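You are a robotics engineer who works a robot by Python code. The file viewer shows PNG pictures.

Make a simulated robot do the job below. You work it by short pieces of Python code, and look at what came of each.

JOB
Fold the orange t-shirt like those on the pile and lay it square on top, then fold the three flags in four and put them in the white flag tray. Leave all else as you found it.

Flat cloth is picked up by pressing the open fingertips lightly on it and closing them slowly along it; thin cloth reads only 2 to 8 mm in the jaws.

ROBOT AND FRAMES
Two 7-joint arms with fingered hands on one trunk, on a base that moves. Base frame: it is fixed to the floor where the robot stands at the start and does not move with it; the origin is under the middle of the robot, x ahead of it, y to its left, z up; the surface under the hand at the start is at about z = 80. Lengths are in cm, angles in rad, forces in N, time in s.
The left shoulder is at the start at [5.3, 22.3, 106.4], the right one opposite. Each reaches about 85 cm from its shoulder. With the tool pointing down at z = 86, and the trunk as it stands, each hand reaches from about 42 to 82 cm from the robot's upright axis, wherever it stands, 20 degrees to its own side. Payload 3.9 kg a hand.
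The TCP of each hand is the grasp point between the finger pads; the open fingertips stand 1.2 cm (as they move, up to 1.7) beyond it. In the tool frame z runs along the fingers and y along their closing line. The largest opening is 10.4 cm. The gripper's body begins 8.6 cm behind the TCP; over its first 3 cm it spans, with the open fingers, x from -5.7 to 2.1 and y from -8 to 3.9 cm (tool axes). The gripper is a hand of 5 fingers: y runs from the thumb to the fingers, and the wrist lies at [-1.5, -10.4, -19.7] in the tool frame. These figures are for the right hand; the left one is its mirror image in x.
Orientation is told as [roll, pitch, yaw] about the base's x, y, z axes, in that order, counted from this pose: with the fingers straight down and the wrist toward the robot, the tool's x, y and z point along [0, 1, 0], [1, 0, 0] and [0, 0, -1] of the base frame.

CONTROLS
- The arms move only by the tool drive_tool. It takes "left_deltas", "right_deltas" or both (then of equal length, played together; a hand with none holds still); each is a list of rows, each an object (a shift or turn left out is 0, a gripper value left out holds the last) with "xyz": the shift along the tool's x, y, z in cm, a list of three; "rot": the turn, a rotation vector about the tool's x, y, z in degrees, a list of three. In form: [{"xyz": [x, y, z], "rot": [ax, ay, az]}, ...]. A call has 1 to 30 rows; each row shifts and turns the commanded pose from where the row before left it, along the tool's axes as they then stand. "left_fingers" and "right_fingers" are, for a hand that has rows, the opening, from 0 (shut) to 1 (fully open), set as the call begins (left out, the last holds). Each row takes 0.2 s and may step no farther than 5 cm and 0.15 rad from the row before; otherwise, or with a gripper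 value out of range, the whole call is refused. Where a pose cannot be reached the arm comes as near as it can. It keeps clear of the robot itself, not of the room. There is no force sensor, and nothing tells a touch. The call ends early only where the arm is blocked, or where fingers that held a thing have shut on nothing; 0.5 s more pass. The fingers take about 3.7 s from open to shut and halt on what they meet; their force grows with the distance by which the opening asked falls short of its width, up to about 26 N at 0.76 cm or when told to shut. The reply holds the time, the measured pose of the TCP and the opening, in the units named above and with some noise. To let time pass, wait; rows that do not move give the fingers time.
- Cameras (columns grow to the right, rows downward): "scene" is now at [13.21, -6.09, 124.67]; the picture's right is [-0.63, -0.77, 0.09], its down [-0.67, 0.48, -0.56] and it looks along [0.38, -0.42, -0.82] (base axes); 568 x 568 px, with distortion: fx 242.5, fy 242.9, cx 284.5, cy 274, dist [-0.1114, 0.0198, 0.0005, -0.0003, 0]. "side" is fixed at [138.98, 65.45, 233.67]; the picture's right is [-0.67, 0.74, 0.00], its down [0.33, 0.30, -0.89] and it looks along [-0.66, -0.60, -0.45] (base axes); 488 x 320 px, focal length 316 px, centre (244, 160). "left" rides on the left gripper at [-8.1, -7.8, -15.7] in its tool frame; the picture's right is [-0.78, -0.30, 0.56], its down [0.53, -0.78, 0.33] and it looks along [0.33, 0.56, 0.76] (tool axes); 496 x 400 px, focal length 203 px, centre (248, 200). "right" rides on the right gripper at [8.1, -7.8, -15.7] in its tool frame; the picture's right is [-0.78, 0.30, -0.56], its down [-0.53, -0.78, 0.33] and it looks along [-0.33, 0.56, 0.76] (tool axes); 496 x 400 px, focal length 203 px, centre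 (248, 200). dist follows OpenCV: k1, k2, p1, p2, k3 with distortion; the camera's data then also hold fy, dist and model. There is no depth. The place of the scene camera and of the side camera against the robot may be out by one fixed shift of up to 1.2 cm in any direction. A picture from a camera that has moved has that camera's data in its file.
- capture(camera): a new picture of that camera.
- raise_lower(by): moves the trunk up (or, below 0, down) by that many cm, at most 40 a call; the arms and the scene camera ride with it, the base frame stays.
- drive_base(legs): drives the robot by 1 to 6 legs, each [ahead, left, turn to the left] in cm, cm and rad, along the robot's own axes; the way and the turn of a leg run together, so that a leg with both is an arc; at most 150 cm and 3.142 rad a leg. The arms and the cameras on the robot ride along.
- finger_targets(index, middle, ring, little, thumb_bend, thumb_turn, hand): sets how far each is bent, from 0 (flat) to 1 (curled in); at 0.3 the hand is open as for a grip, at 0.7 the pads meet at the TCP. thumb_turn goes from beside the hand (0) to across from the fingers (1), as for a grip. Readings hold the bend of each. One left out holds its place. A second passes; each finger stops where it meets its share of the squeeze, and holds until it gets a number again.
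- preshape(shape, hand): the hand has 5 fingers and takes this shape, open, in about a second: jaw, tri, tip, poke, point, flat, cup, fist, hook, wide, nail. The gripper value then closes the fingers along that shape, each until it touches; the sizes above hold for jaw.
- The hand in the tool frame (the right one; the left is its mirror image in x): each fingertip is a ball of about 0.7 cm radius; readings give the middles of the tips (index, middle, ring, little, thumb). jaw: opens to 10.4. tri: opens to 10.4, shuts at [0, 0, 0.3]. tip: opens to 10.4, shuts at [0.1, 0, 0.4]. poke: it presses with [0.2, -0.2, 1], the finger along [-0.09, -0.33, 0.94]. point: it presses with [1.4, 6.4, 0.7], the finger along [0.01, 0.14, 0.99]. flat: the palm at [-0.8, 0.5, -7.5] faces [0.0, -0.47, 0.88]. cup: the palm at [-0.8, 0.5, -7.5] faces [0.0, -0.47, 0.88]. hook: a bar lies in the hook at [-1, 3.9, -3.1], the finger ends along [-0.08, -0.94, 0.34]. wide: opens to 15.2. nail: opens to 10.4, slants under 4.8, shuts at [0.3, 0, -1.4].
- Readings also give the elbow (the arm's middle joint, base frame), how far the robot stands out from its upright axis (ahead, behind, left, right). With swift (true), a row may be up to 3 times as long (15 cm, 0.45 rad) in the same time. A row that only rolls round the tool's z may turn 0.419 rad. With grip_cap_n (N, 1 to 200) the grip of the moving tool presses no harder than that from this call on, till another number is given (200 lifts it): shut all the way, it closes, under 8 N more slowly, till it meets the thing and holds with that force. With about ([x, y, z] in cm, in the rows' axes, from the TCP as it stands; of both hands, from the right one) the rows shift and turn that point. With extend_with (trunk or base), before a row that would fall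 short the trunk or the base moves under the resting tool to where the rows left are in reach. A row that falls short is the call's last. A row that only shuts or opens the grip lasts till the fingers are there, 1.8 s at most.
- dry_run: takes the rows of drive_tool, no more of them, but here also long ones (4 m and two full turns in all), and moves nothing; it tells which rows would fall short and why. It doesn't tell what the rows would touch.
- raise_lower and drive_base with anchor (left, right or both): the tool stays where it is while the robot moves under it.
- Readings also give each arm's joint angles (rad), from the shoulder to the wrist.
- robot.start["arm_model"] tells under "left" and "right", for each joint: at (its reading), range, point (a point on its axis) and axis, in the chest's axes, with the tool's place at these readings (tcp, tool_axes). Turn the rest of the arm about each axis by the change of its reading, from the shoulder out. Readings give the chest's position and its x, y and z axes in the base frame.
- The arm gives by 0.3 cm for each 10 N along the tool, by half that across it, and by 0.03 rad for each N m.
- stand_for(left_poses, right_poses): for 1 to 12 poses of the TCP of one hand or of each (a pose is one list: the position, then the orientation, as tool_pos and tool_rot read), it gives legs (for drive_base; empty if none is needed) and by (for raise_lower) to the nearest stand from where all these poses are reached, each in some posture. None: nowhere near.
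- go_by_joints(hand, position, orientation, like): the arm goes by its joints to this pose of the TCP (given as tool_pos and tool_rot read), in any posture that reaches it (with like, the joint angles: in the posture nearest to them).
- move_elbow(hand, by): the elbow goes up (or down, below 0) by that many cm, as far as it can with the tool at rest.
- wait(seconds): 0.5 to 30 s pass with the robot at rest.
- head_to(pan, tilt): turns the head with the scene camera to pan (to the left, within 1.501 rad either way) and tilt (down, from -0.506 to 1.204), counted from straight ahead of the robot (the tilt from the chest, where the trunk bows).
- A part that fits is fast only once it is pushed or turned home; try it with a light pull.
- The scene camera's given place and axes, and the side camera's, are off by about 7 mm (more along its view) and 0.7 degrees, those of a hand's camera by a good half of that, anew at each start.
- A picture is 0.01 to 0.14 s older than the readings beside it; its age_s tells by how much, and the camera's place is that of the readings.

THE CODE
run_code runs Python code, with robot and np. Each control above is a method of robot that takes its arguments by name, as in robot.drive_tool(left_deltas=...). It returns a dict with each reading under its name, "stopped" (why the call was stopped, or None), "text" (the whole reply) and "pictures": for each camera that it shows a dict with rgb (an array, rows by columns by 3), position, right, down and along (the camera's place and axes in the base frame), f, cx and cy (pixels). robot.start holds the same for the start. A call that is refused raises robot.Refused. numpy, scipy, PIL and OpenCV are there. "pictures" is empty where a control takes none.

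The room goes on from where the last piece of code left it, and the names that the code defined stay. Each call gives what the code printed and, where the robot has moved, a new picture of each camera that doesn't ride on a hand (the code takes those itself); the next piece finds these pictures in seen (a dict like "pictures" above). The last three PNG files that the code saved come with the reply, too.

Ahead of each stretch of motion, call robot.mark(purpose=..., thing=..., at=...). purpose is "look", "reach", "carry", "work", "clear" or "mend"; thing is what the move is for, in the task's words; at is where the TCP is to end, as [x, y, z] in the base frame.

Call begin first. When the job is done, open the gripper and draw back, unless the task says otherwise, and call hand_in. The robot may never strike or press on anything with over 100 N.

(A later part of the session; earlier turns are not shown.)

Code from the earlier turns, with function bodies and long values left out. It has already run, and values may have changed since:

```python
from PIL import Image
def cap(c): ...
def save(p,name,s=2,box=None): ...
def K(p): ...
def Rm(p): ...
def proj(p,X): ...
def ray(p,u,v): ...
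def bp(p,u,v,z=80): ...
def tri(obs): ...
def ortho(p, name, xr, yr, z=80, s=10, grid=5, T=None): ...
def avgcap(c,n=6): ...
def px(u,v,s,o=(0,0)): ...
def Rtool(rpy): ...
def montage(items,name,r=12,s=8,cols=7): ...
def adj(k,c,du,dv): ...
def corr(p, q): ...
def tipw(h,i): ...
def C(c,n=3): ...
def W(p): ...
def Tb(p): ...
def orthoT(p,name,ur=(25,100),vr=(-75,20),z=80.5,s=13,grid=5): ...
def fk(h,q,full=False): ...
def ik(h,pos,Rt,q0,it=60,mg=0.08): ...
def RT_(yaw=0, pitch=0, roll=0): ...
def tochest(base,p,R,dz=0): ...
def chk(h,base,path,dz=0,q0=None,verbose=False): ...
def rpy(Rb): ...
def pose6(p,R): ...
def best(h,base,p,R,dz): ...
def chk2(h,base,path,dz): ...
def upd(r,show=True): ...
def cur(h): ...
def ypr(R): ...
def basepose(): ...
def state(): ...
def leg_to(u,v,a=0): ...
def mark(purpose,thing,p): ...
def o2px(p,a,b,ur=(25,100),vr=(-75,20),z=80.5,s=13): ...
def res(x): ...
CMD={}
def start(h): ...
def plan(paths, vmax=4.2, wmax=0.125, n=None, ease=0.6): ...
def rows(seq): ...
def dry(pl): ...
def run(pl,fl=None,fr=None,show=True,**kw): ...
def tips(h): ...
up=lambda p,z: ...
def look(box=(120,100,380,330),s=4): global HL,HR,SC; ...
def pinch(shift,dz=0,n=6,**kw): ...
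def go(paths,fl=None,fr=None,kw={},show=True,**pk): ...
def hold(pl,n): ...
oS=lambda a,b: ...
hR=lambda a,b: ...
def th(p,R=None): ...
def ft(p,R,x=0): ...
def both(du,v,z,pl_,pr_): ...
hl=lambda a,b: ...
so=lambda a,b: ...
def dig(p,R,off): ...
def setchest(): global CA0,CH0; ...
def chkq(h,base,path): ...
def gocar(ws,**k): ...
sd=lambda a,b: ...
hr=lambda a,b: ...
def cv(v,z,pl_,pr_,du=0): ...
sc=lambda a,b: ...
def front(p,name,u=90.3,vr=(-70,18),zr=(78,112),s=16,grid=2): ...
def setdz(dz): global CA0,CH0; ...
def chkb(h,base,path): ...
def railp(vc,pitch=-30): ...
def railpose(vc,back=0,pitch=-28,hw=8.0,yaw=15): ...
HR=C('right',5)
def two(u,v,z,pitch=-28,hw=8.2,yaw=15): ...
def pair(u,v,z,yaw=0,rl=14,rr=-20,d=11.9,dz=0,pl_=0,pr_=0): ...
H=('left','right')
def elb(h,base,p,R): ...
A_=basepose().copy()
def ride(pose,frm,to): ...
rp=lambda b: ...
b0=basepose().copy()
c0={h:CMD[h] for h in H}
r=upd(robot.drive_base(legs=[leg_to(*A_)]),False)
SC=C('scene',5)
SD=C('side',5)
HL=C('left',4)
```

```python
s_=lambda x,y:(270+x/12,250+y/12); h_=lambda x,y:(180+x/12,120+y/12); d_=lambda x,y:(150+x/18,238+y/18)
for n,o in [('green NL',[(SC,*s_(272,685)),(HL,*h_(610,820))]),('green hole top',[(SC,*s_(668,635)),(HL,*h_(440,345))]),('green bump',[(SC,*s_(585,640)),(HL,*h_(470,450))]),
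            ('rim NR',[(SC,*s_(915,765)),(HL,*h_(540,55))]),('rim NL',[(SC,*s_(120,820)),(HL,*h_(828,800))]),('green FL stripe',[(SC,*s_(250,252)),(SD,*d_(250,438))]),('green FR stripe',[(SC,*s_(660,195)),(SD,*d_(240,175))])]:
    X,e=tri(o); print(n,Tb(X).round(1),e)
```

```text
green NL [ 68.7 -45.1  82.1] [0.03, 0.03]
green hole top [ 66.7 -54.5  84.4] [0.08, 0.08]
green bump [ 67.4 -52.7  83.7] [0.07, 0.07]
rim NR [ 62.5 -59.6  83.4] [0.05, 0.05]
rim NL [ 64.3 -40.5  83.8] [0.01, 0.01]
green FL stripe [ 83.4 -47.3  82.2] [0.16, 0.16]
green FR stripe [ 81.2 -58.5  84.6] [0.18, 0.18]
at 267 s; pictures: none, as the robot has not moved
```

```python
D=np.linalg.norm(CMD['left'][0]-CMD['right'][0]); print(D)
ws=[pair(66.3,-28.3,93.7,-5,10,-14,d=D),pair(68.6,-33.2,92.7,-5,13,-19,d=D),pair(68.8,-40.5,92.8,-5,d=D),pair(68.4,-45.3,91.7,-5,d=D),pair(68.1,-49,89.2,-5,d=D),pair(67.8,-52,87,-5,d=D),pair(67.6,-54.2,85.7,-5,d=D)]
mark('carry','red flag',ws[-1][1][0])
gocar(ws,vmax=2.2,ease=0.7,kw=dict(grip_cap_n=8))
look((60,60,440,400),3); save(SC,'scene.png',5,(220,200,420,380))
SD=C('side',2); save(SD,'side.png',8,(120,210,240,300))
```

```text
11.926860441876558
left err [ 0.26 -0.12  0.03] rot err [ 0.1  0.3 -0.1]
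right err [0.28 0.13 0.  ] rot err [ 0.2 -0.  -0.3]
left [ 67.86 -54.32  85.73] ypr [-95.1   0.1  13.7] open 0.0 q [ 1.34 -0.03 -1.77  1.05  1.6  -0.61 -0.62] elbow [ 53. -17. 114.]
right [ 79.76 -55.11  85.7 ] ypr [ 84.7  -0.2 -20. ] open 0.0 q [ 1.27  0.49 -1.55  0.88  2.09 -0.83 -1.62] elbow [ 45. -72. 113.]
base [ 18.576 -33.529  -0.093] chest [ 16.3 -33.2 122.5] bow -0.0137 travel [-33.9, 5.2] t 271.9
at 272 s; pictures: scene, side, hands.png, scene.png, side.png
```

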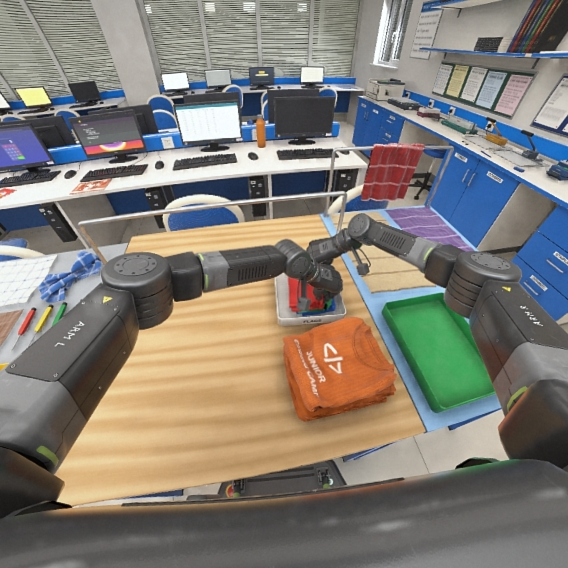

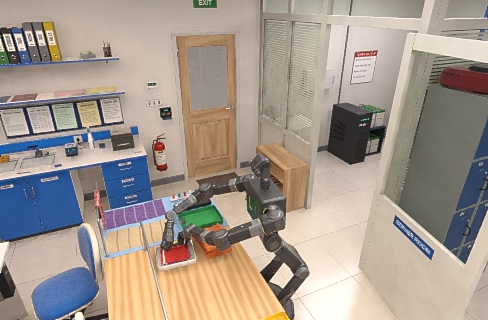

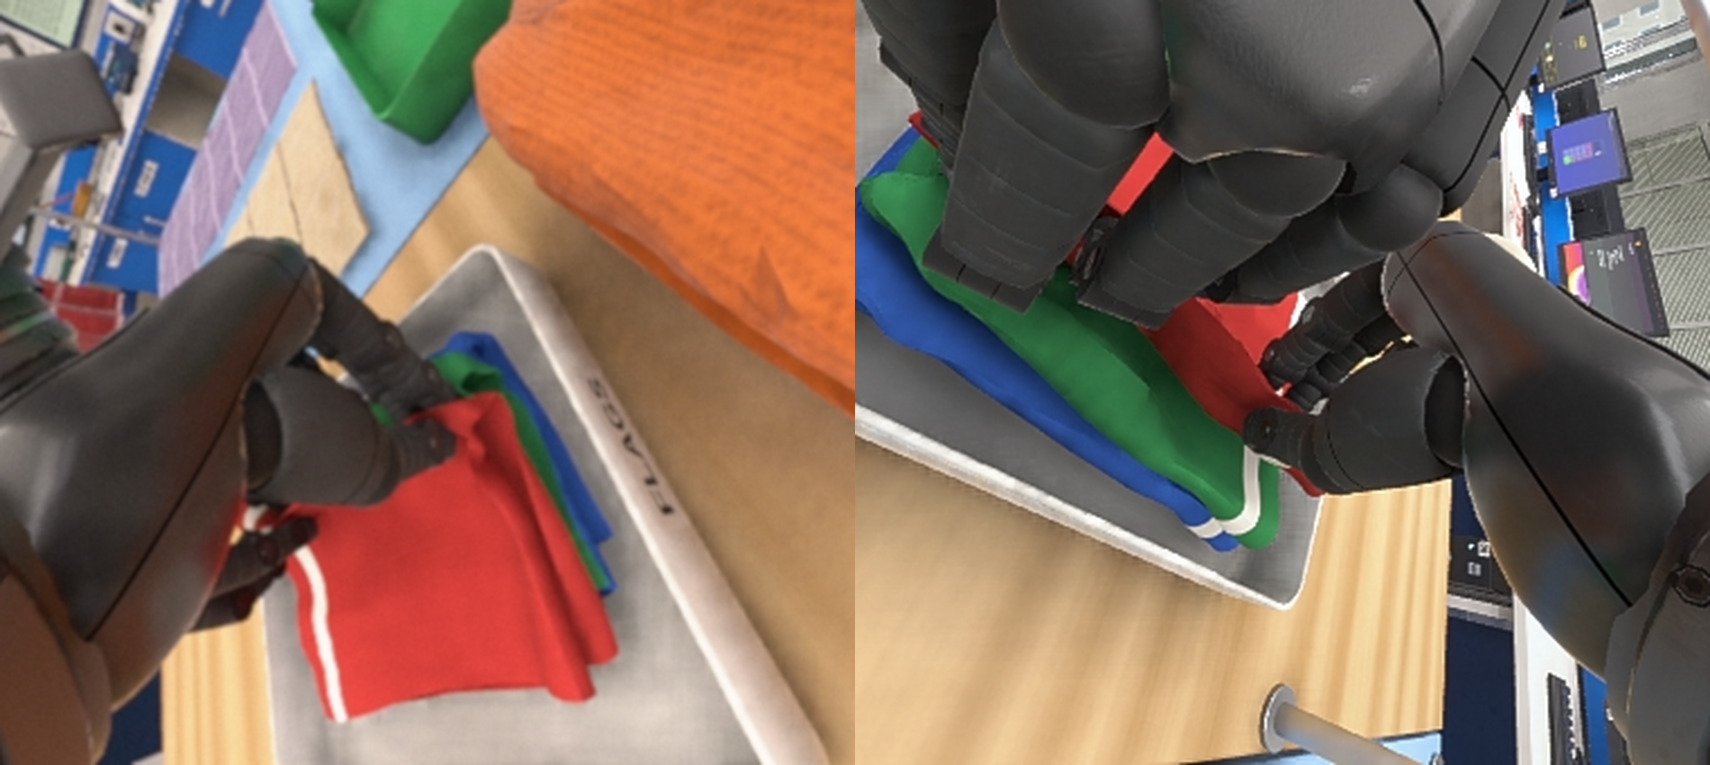

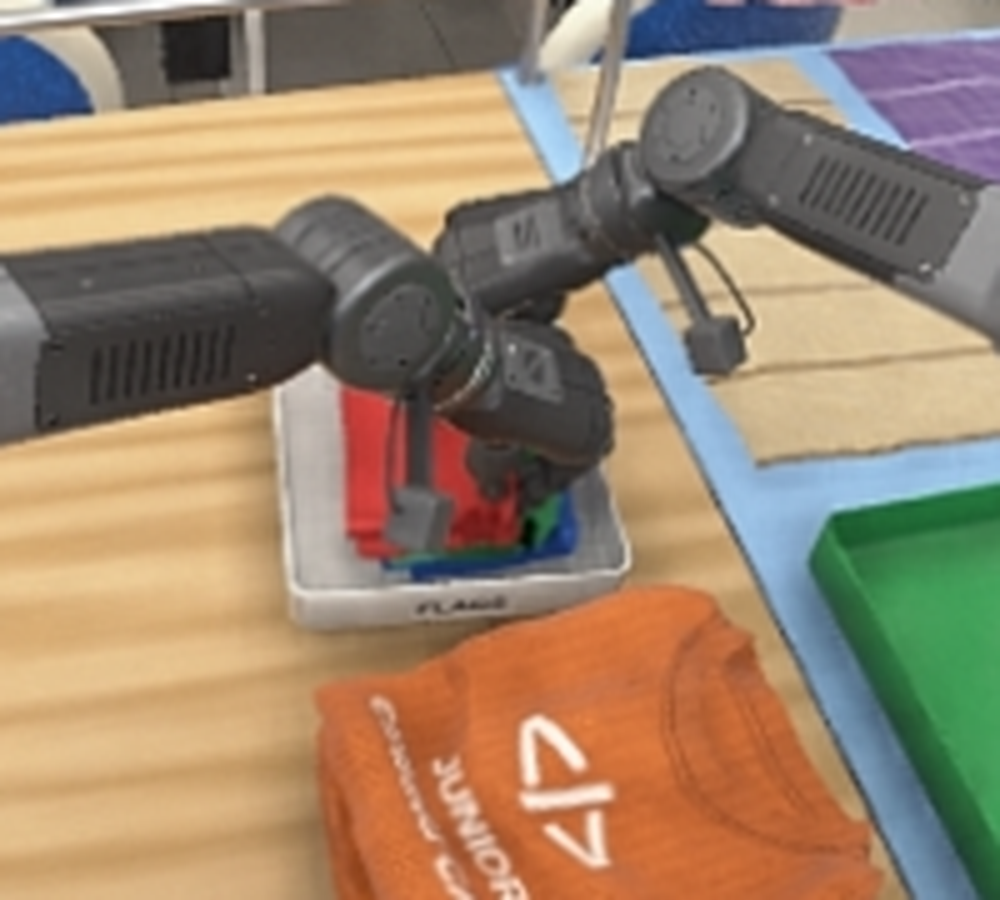

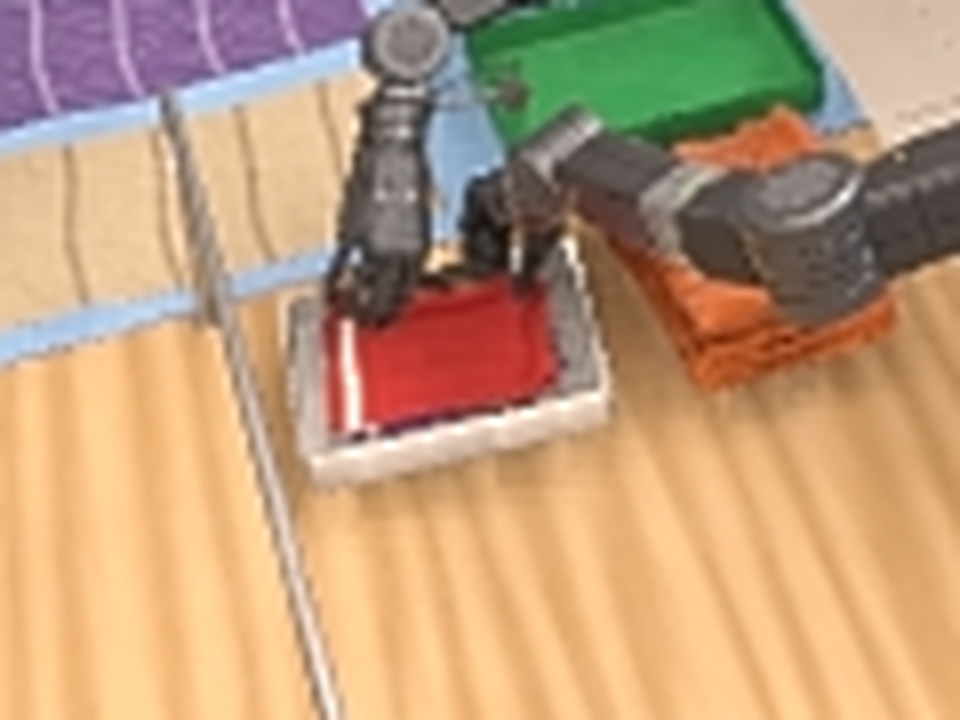

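```python
w=pair(67.2,-53.9,93,-3,13,-18,d=11.8)
mark('clear','red flag',w[1][0])
pl=plan({'left':[w[0]],'right':[w[1]]},vmax=1.7,ease=0.7)
run(hold(pl,4),0.26,0.26)
look((60,60,440,400),3); save(SC,'scene.png',5,(220,200,420,380))
SD=C('side',3); save(SD,'side.png',8,(120,210,240,300))
HL1,HR1=HL,HR
```

```text
left err [ 0.18 -0.18  0.05] rot err [ 0.1 -0.   0.1]
right err [ 0.22  0.09 -0.04] rot err [-0.  -0.2 -0.1]
left [ 67.38 -54.08  93.05] ypr [-92.9   0.1  13. ] open 2.65 q [ 1.47  0.02 -1.73  1.2   1.56 -0.7  -0.44] elbow [ 54. -15. 119.]
right [ 79.21 -54.42  92.96] ypr [ 86.9   0.  -18.2] open 2.81 q [ 1.4   0.54 -1.57  1.    2.08 -0.94 -1.49] elbow [ 45. -73. 118.]
base [ 18.576 -33.529  -0.093] chest [ 16.3 -33.2 122.6] bow -0.0132 travel [-33.9, 5.2] t 275.0
at 275 s; pictures: scene, side, hands.png, scene.png, side.png
```

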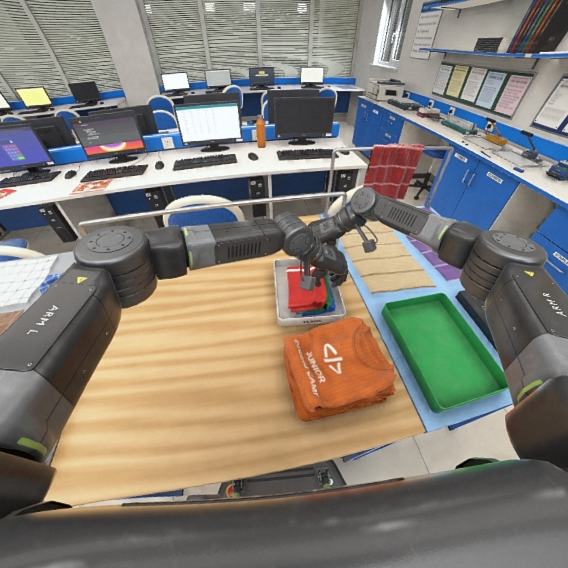

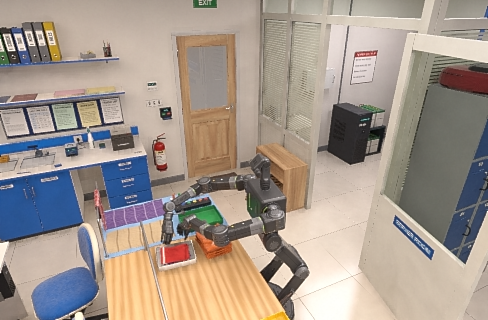

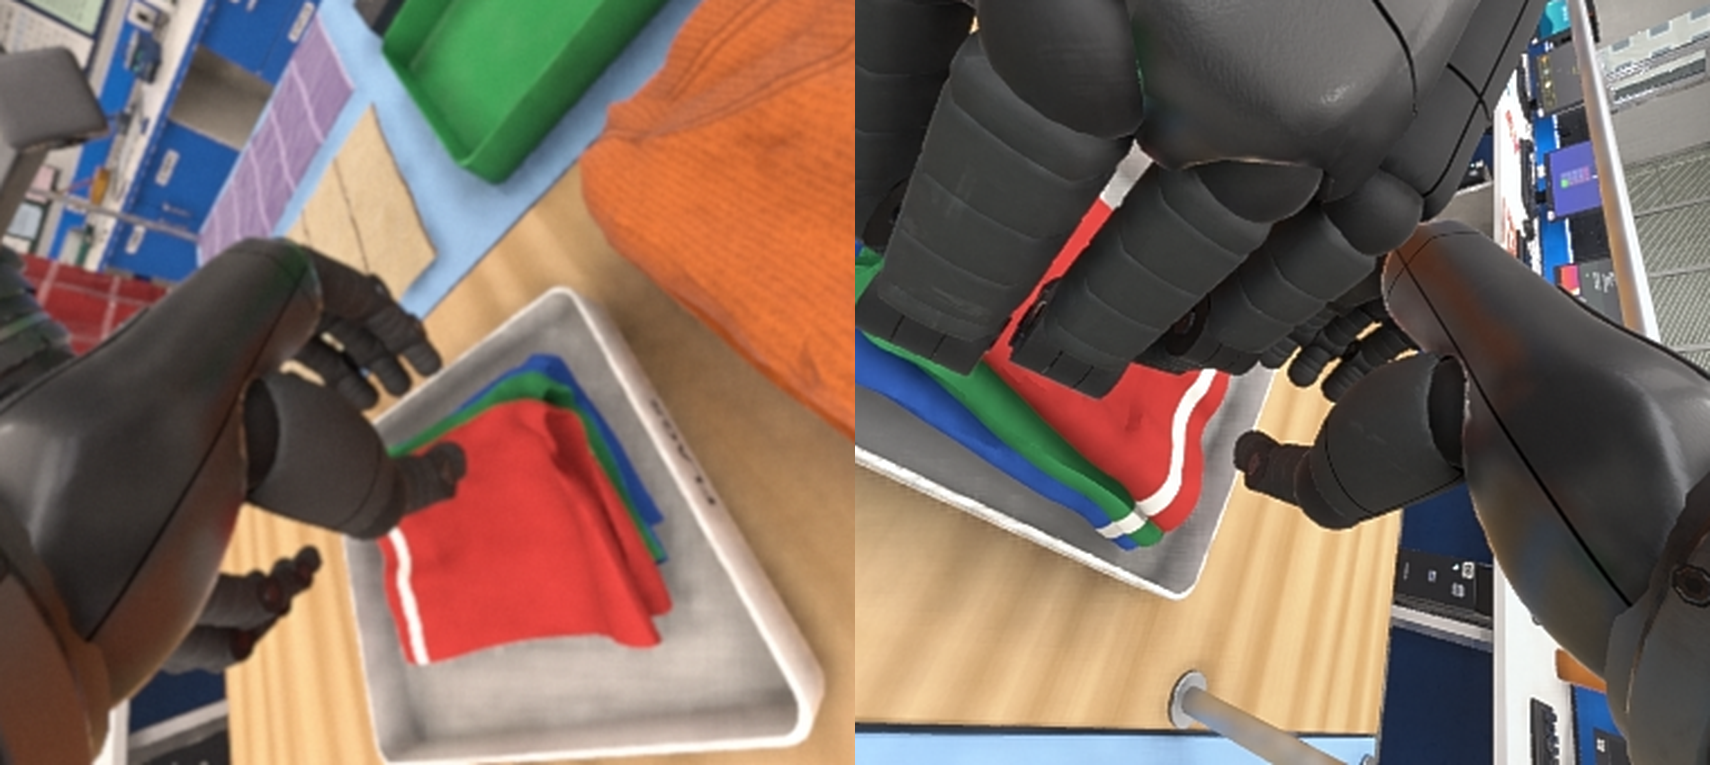

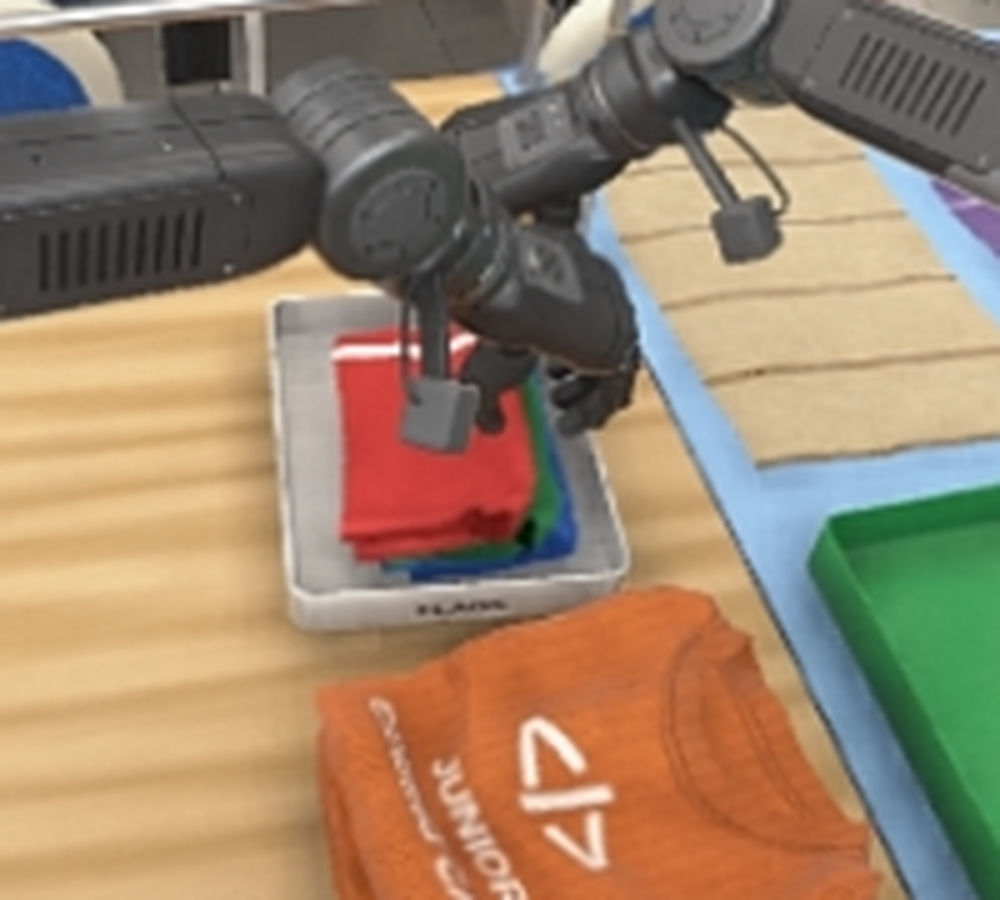

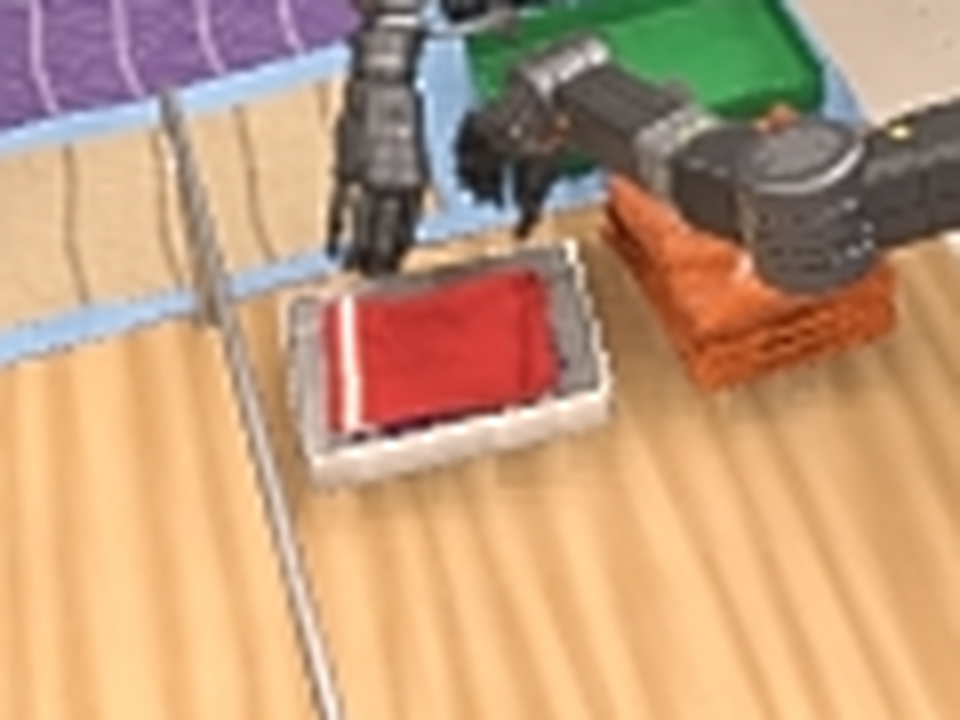

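```python
mark('clear','red flag',[62,-70,108])
go({'left':[([66,-44,101],RT_(-70,-4,8)),([62,-20,106],RT_(-35,-12))],'right':[([76,-59,101],RT_(66,-4,-12)),([62,-70,108],RT_(25,-12))]},0.8,0.8)
look((0,0,496,400),2.4)
SC=C('scene',5); save(SC,'scene.png',6,(250,240,420,430))
SD=C('side',5); save(SD,'side.png',10,(140,210,245,280))
```

```text
left err [ 0.32 -0.13  0.05] rot err [ 0.   0.2 -0. ]
right err [ 0.12  0.15 -0.08] rot err [ 0.  -0.1 -0.1]
left [ 62.32 -20.13 106.05] ypr [-35.  -11.8  -0.1] open 8.53 q [ 1.73  1.18 -1.71  2.3   1.03 -0.86  0.83] elbow [ 39.  17. 124.]
right [ 62.12 -69.85 107.92] ypr [ 24.9 -12.1   0. ] open 8.21 q [ 1.84  1.43 -1.77  1.96  1.62 -0.75  0.01] elbow [ 22. -88. 124.]
base [ 18.576 -33.529  -0.093] chest [ 16.1 -33.1 122.5] bow -0.0116 travel [-33.9, 5.2] t 278.5
at 278 s; pictures: scene, side, hands.png, scene.png, side.png
```

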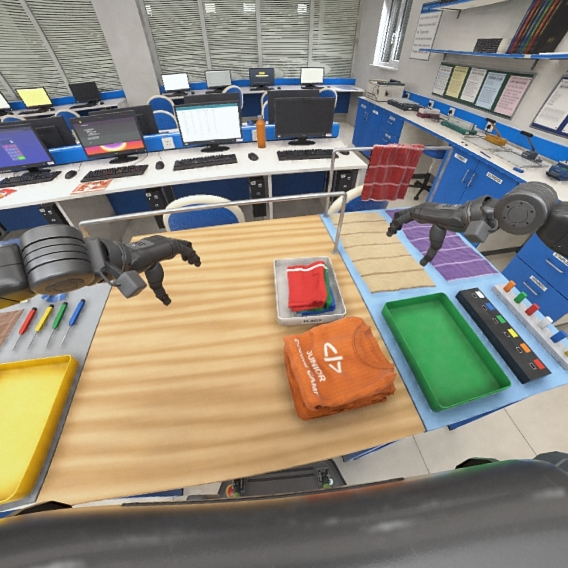

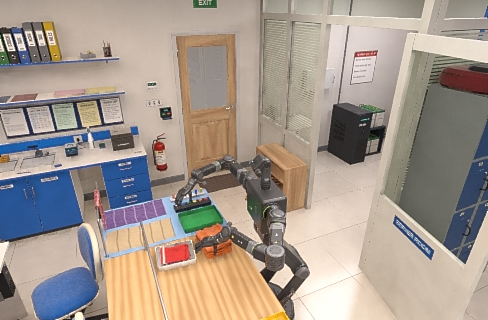

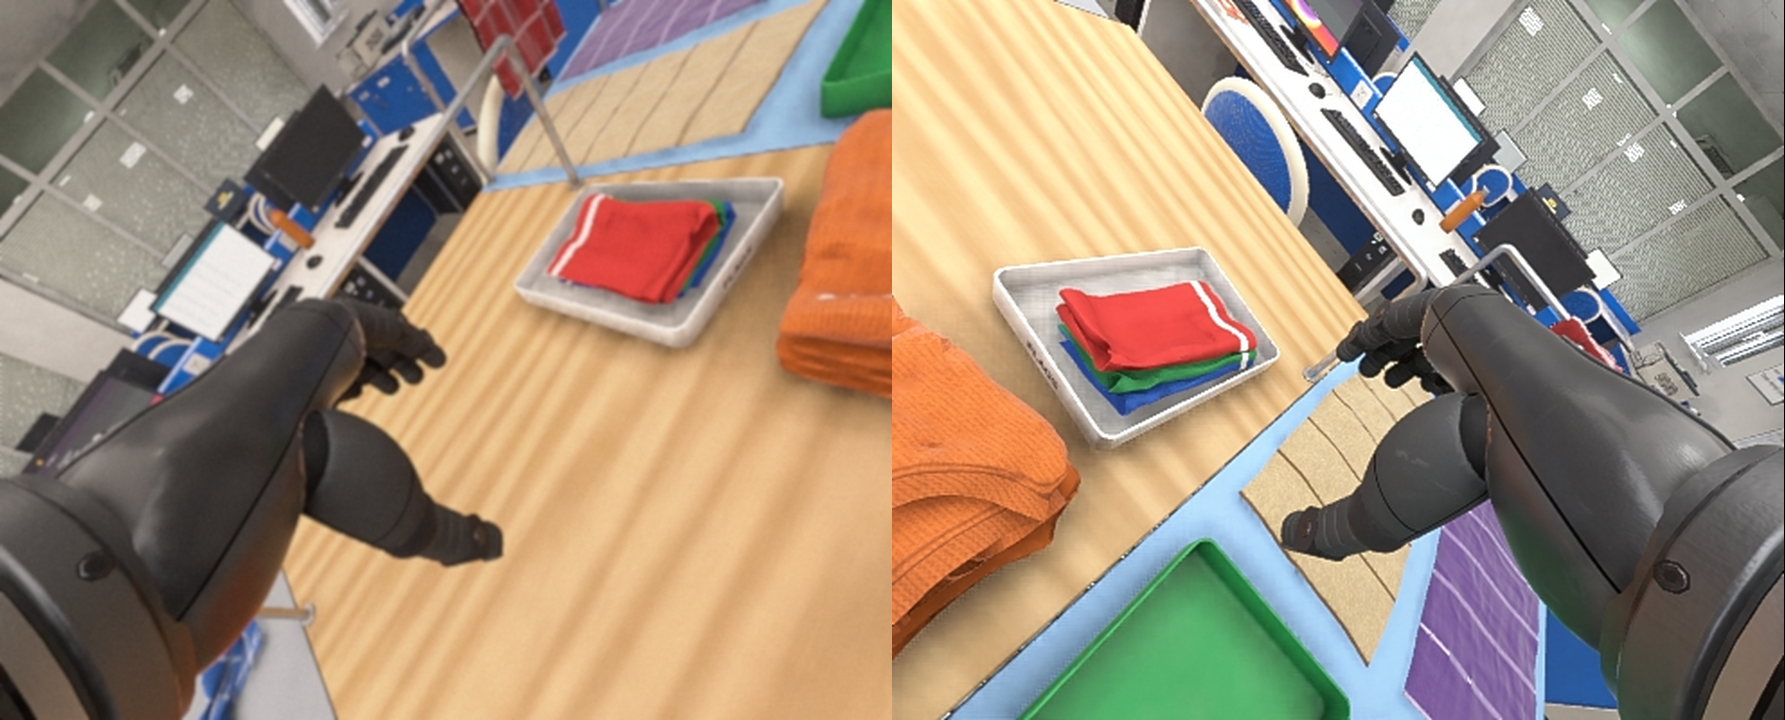

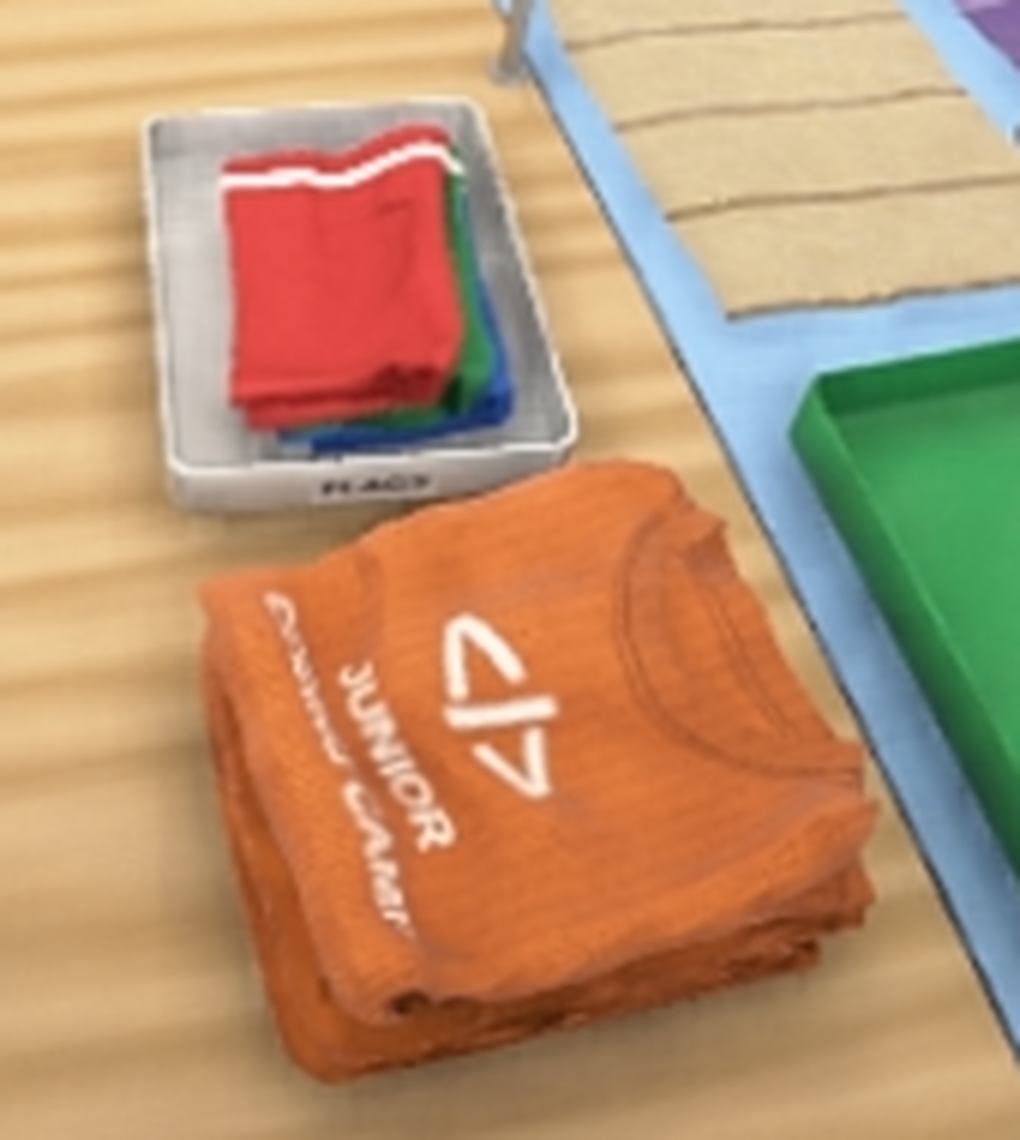

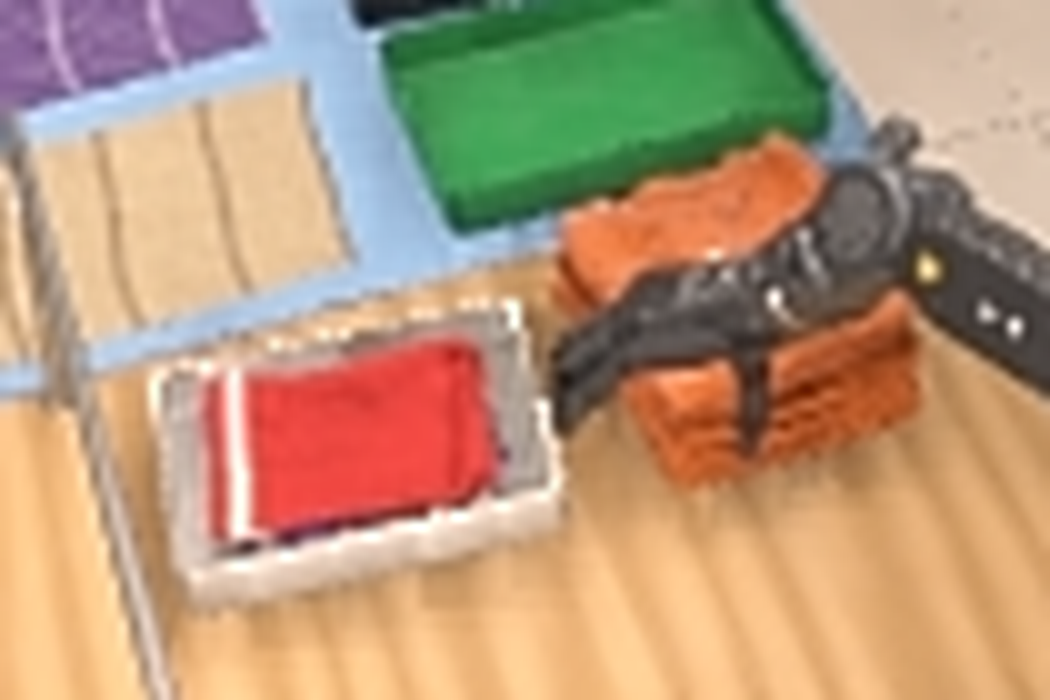

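```python
a=Image.fromarray(robot.start['pictures']['side']['rgb']).crop((70,170,310,320)).resize((960,600),Image.LANCZOS)
b=Image.fromarray(SD['rgb']).crop((70,170,310,320)).resize((960,600),Image.LANCZOS)
o=Image.new('RGB',(960,1200)); o.paste(a,(0,0)); o.paste(b,(0,600)); o.save('cmp.png')
HR=C('right',4); save(HR,'hr.png',6,(30,120,230,270))
orthoT(SC,'o2.png',(55,95),(-70,-30),83.8,22,5)
```

```text
at 278 s; pictures: cmp.png, hr.png, o2.png
```

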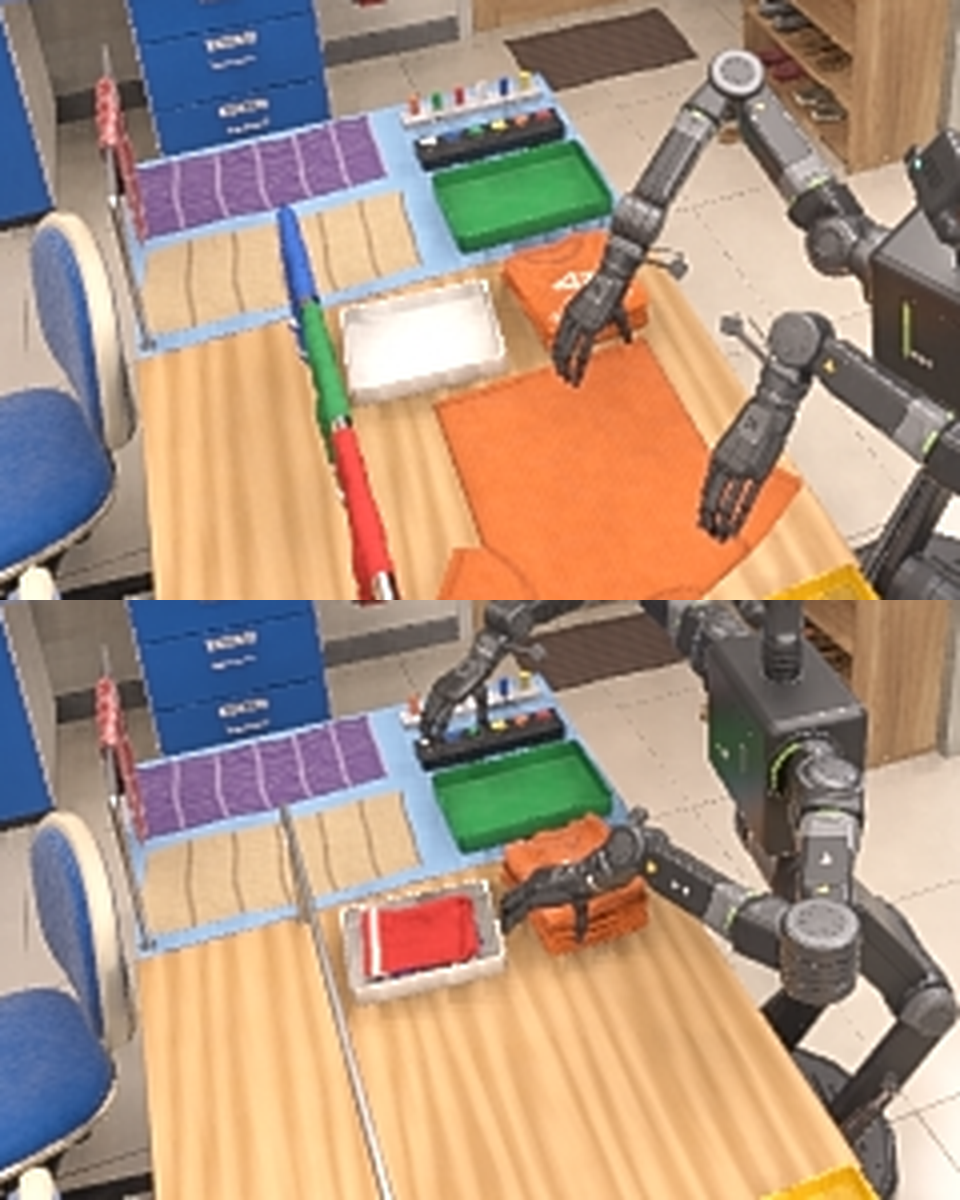

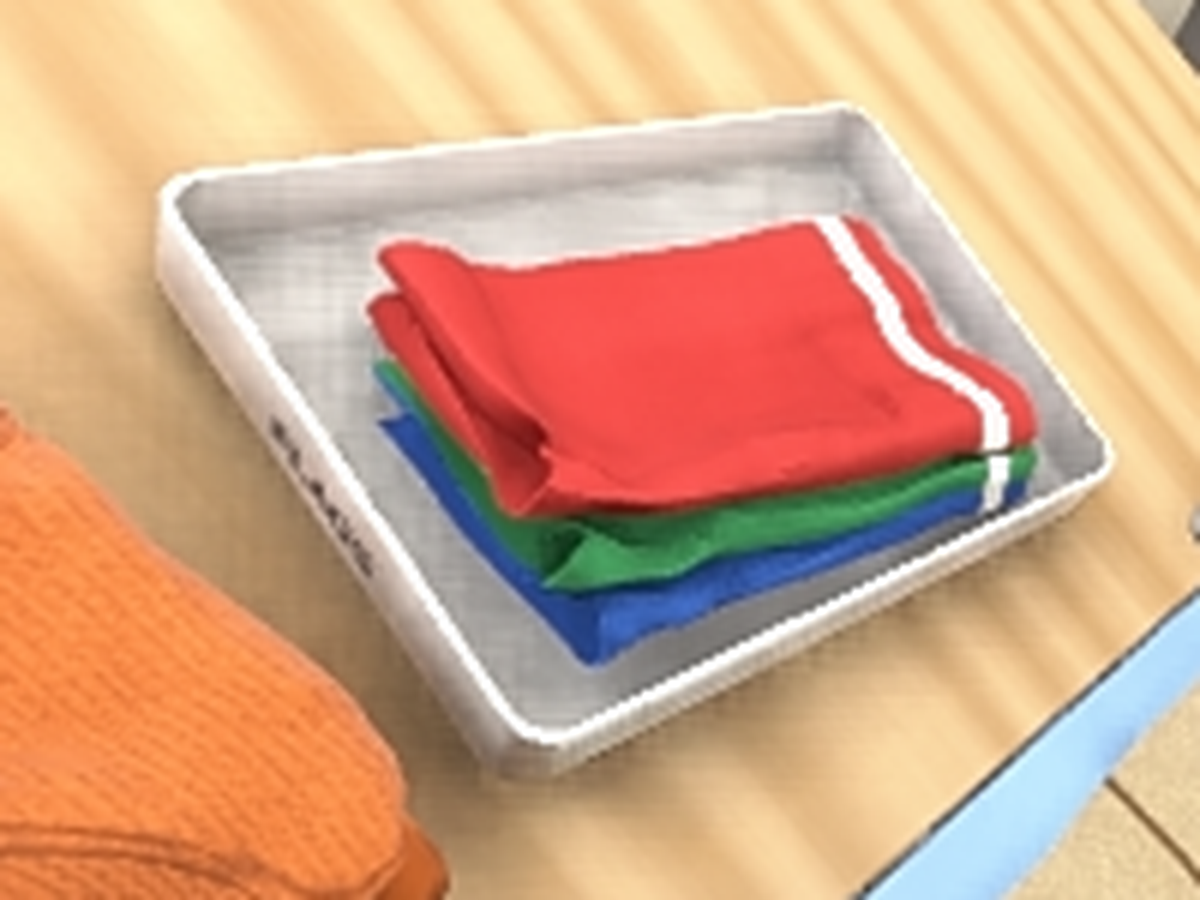

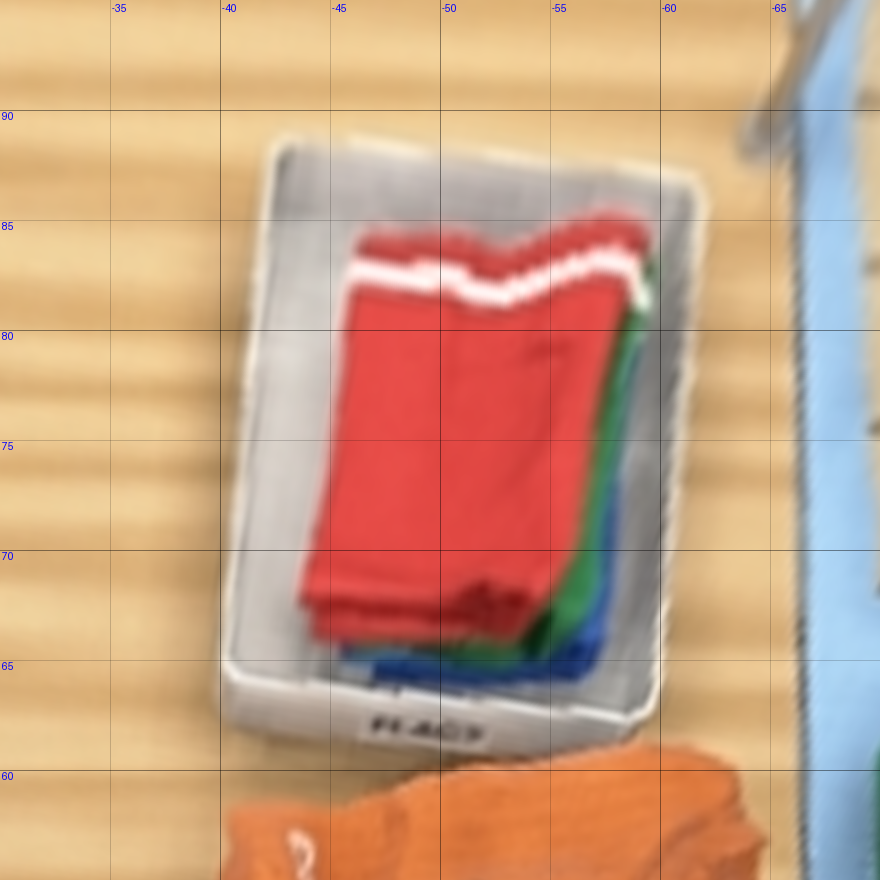

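Request:
hand_in()

```text
Handed in.
```

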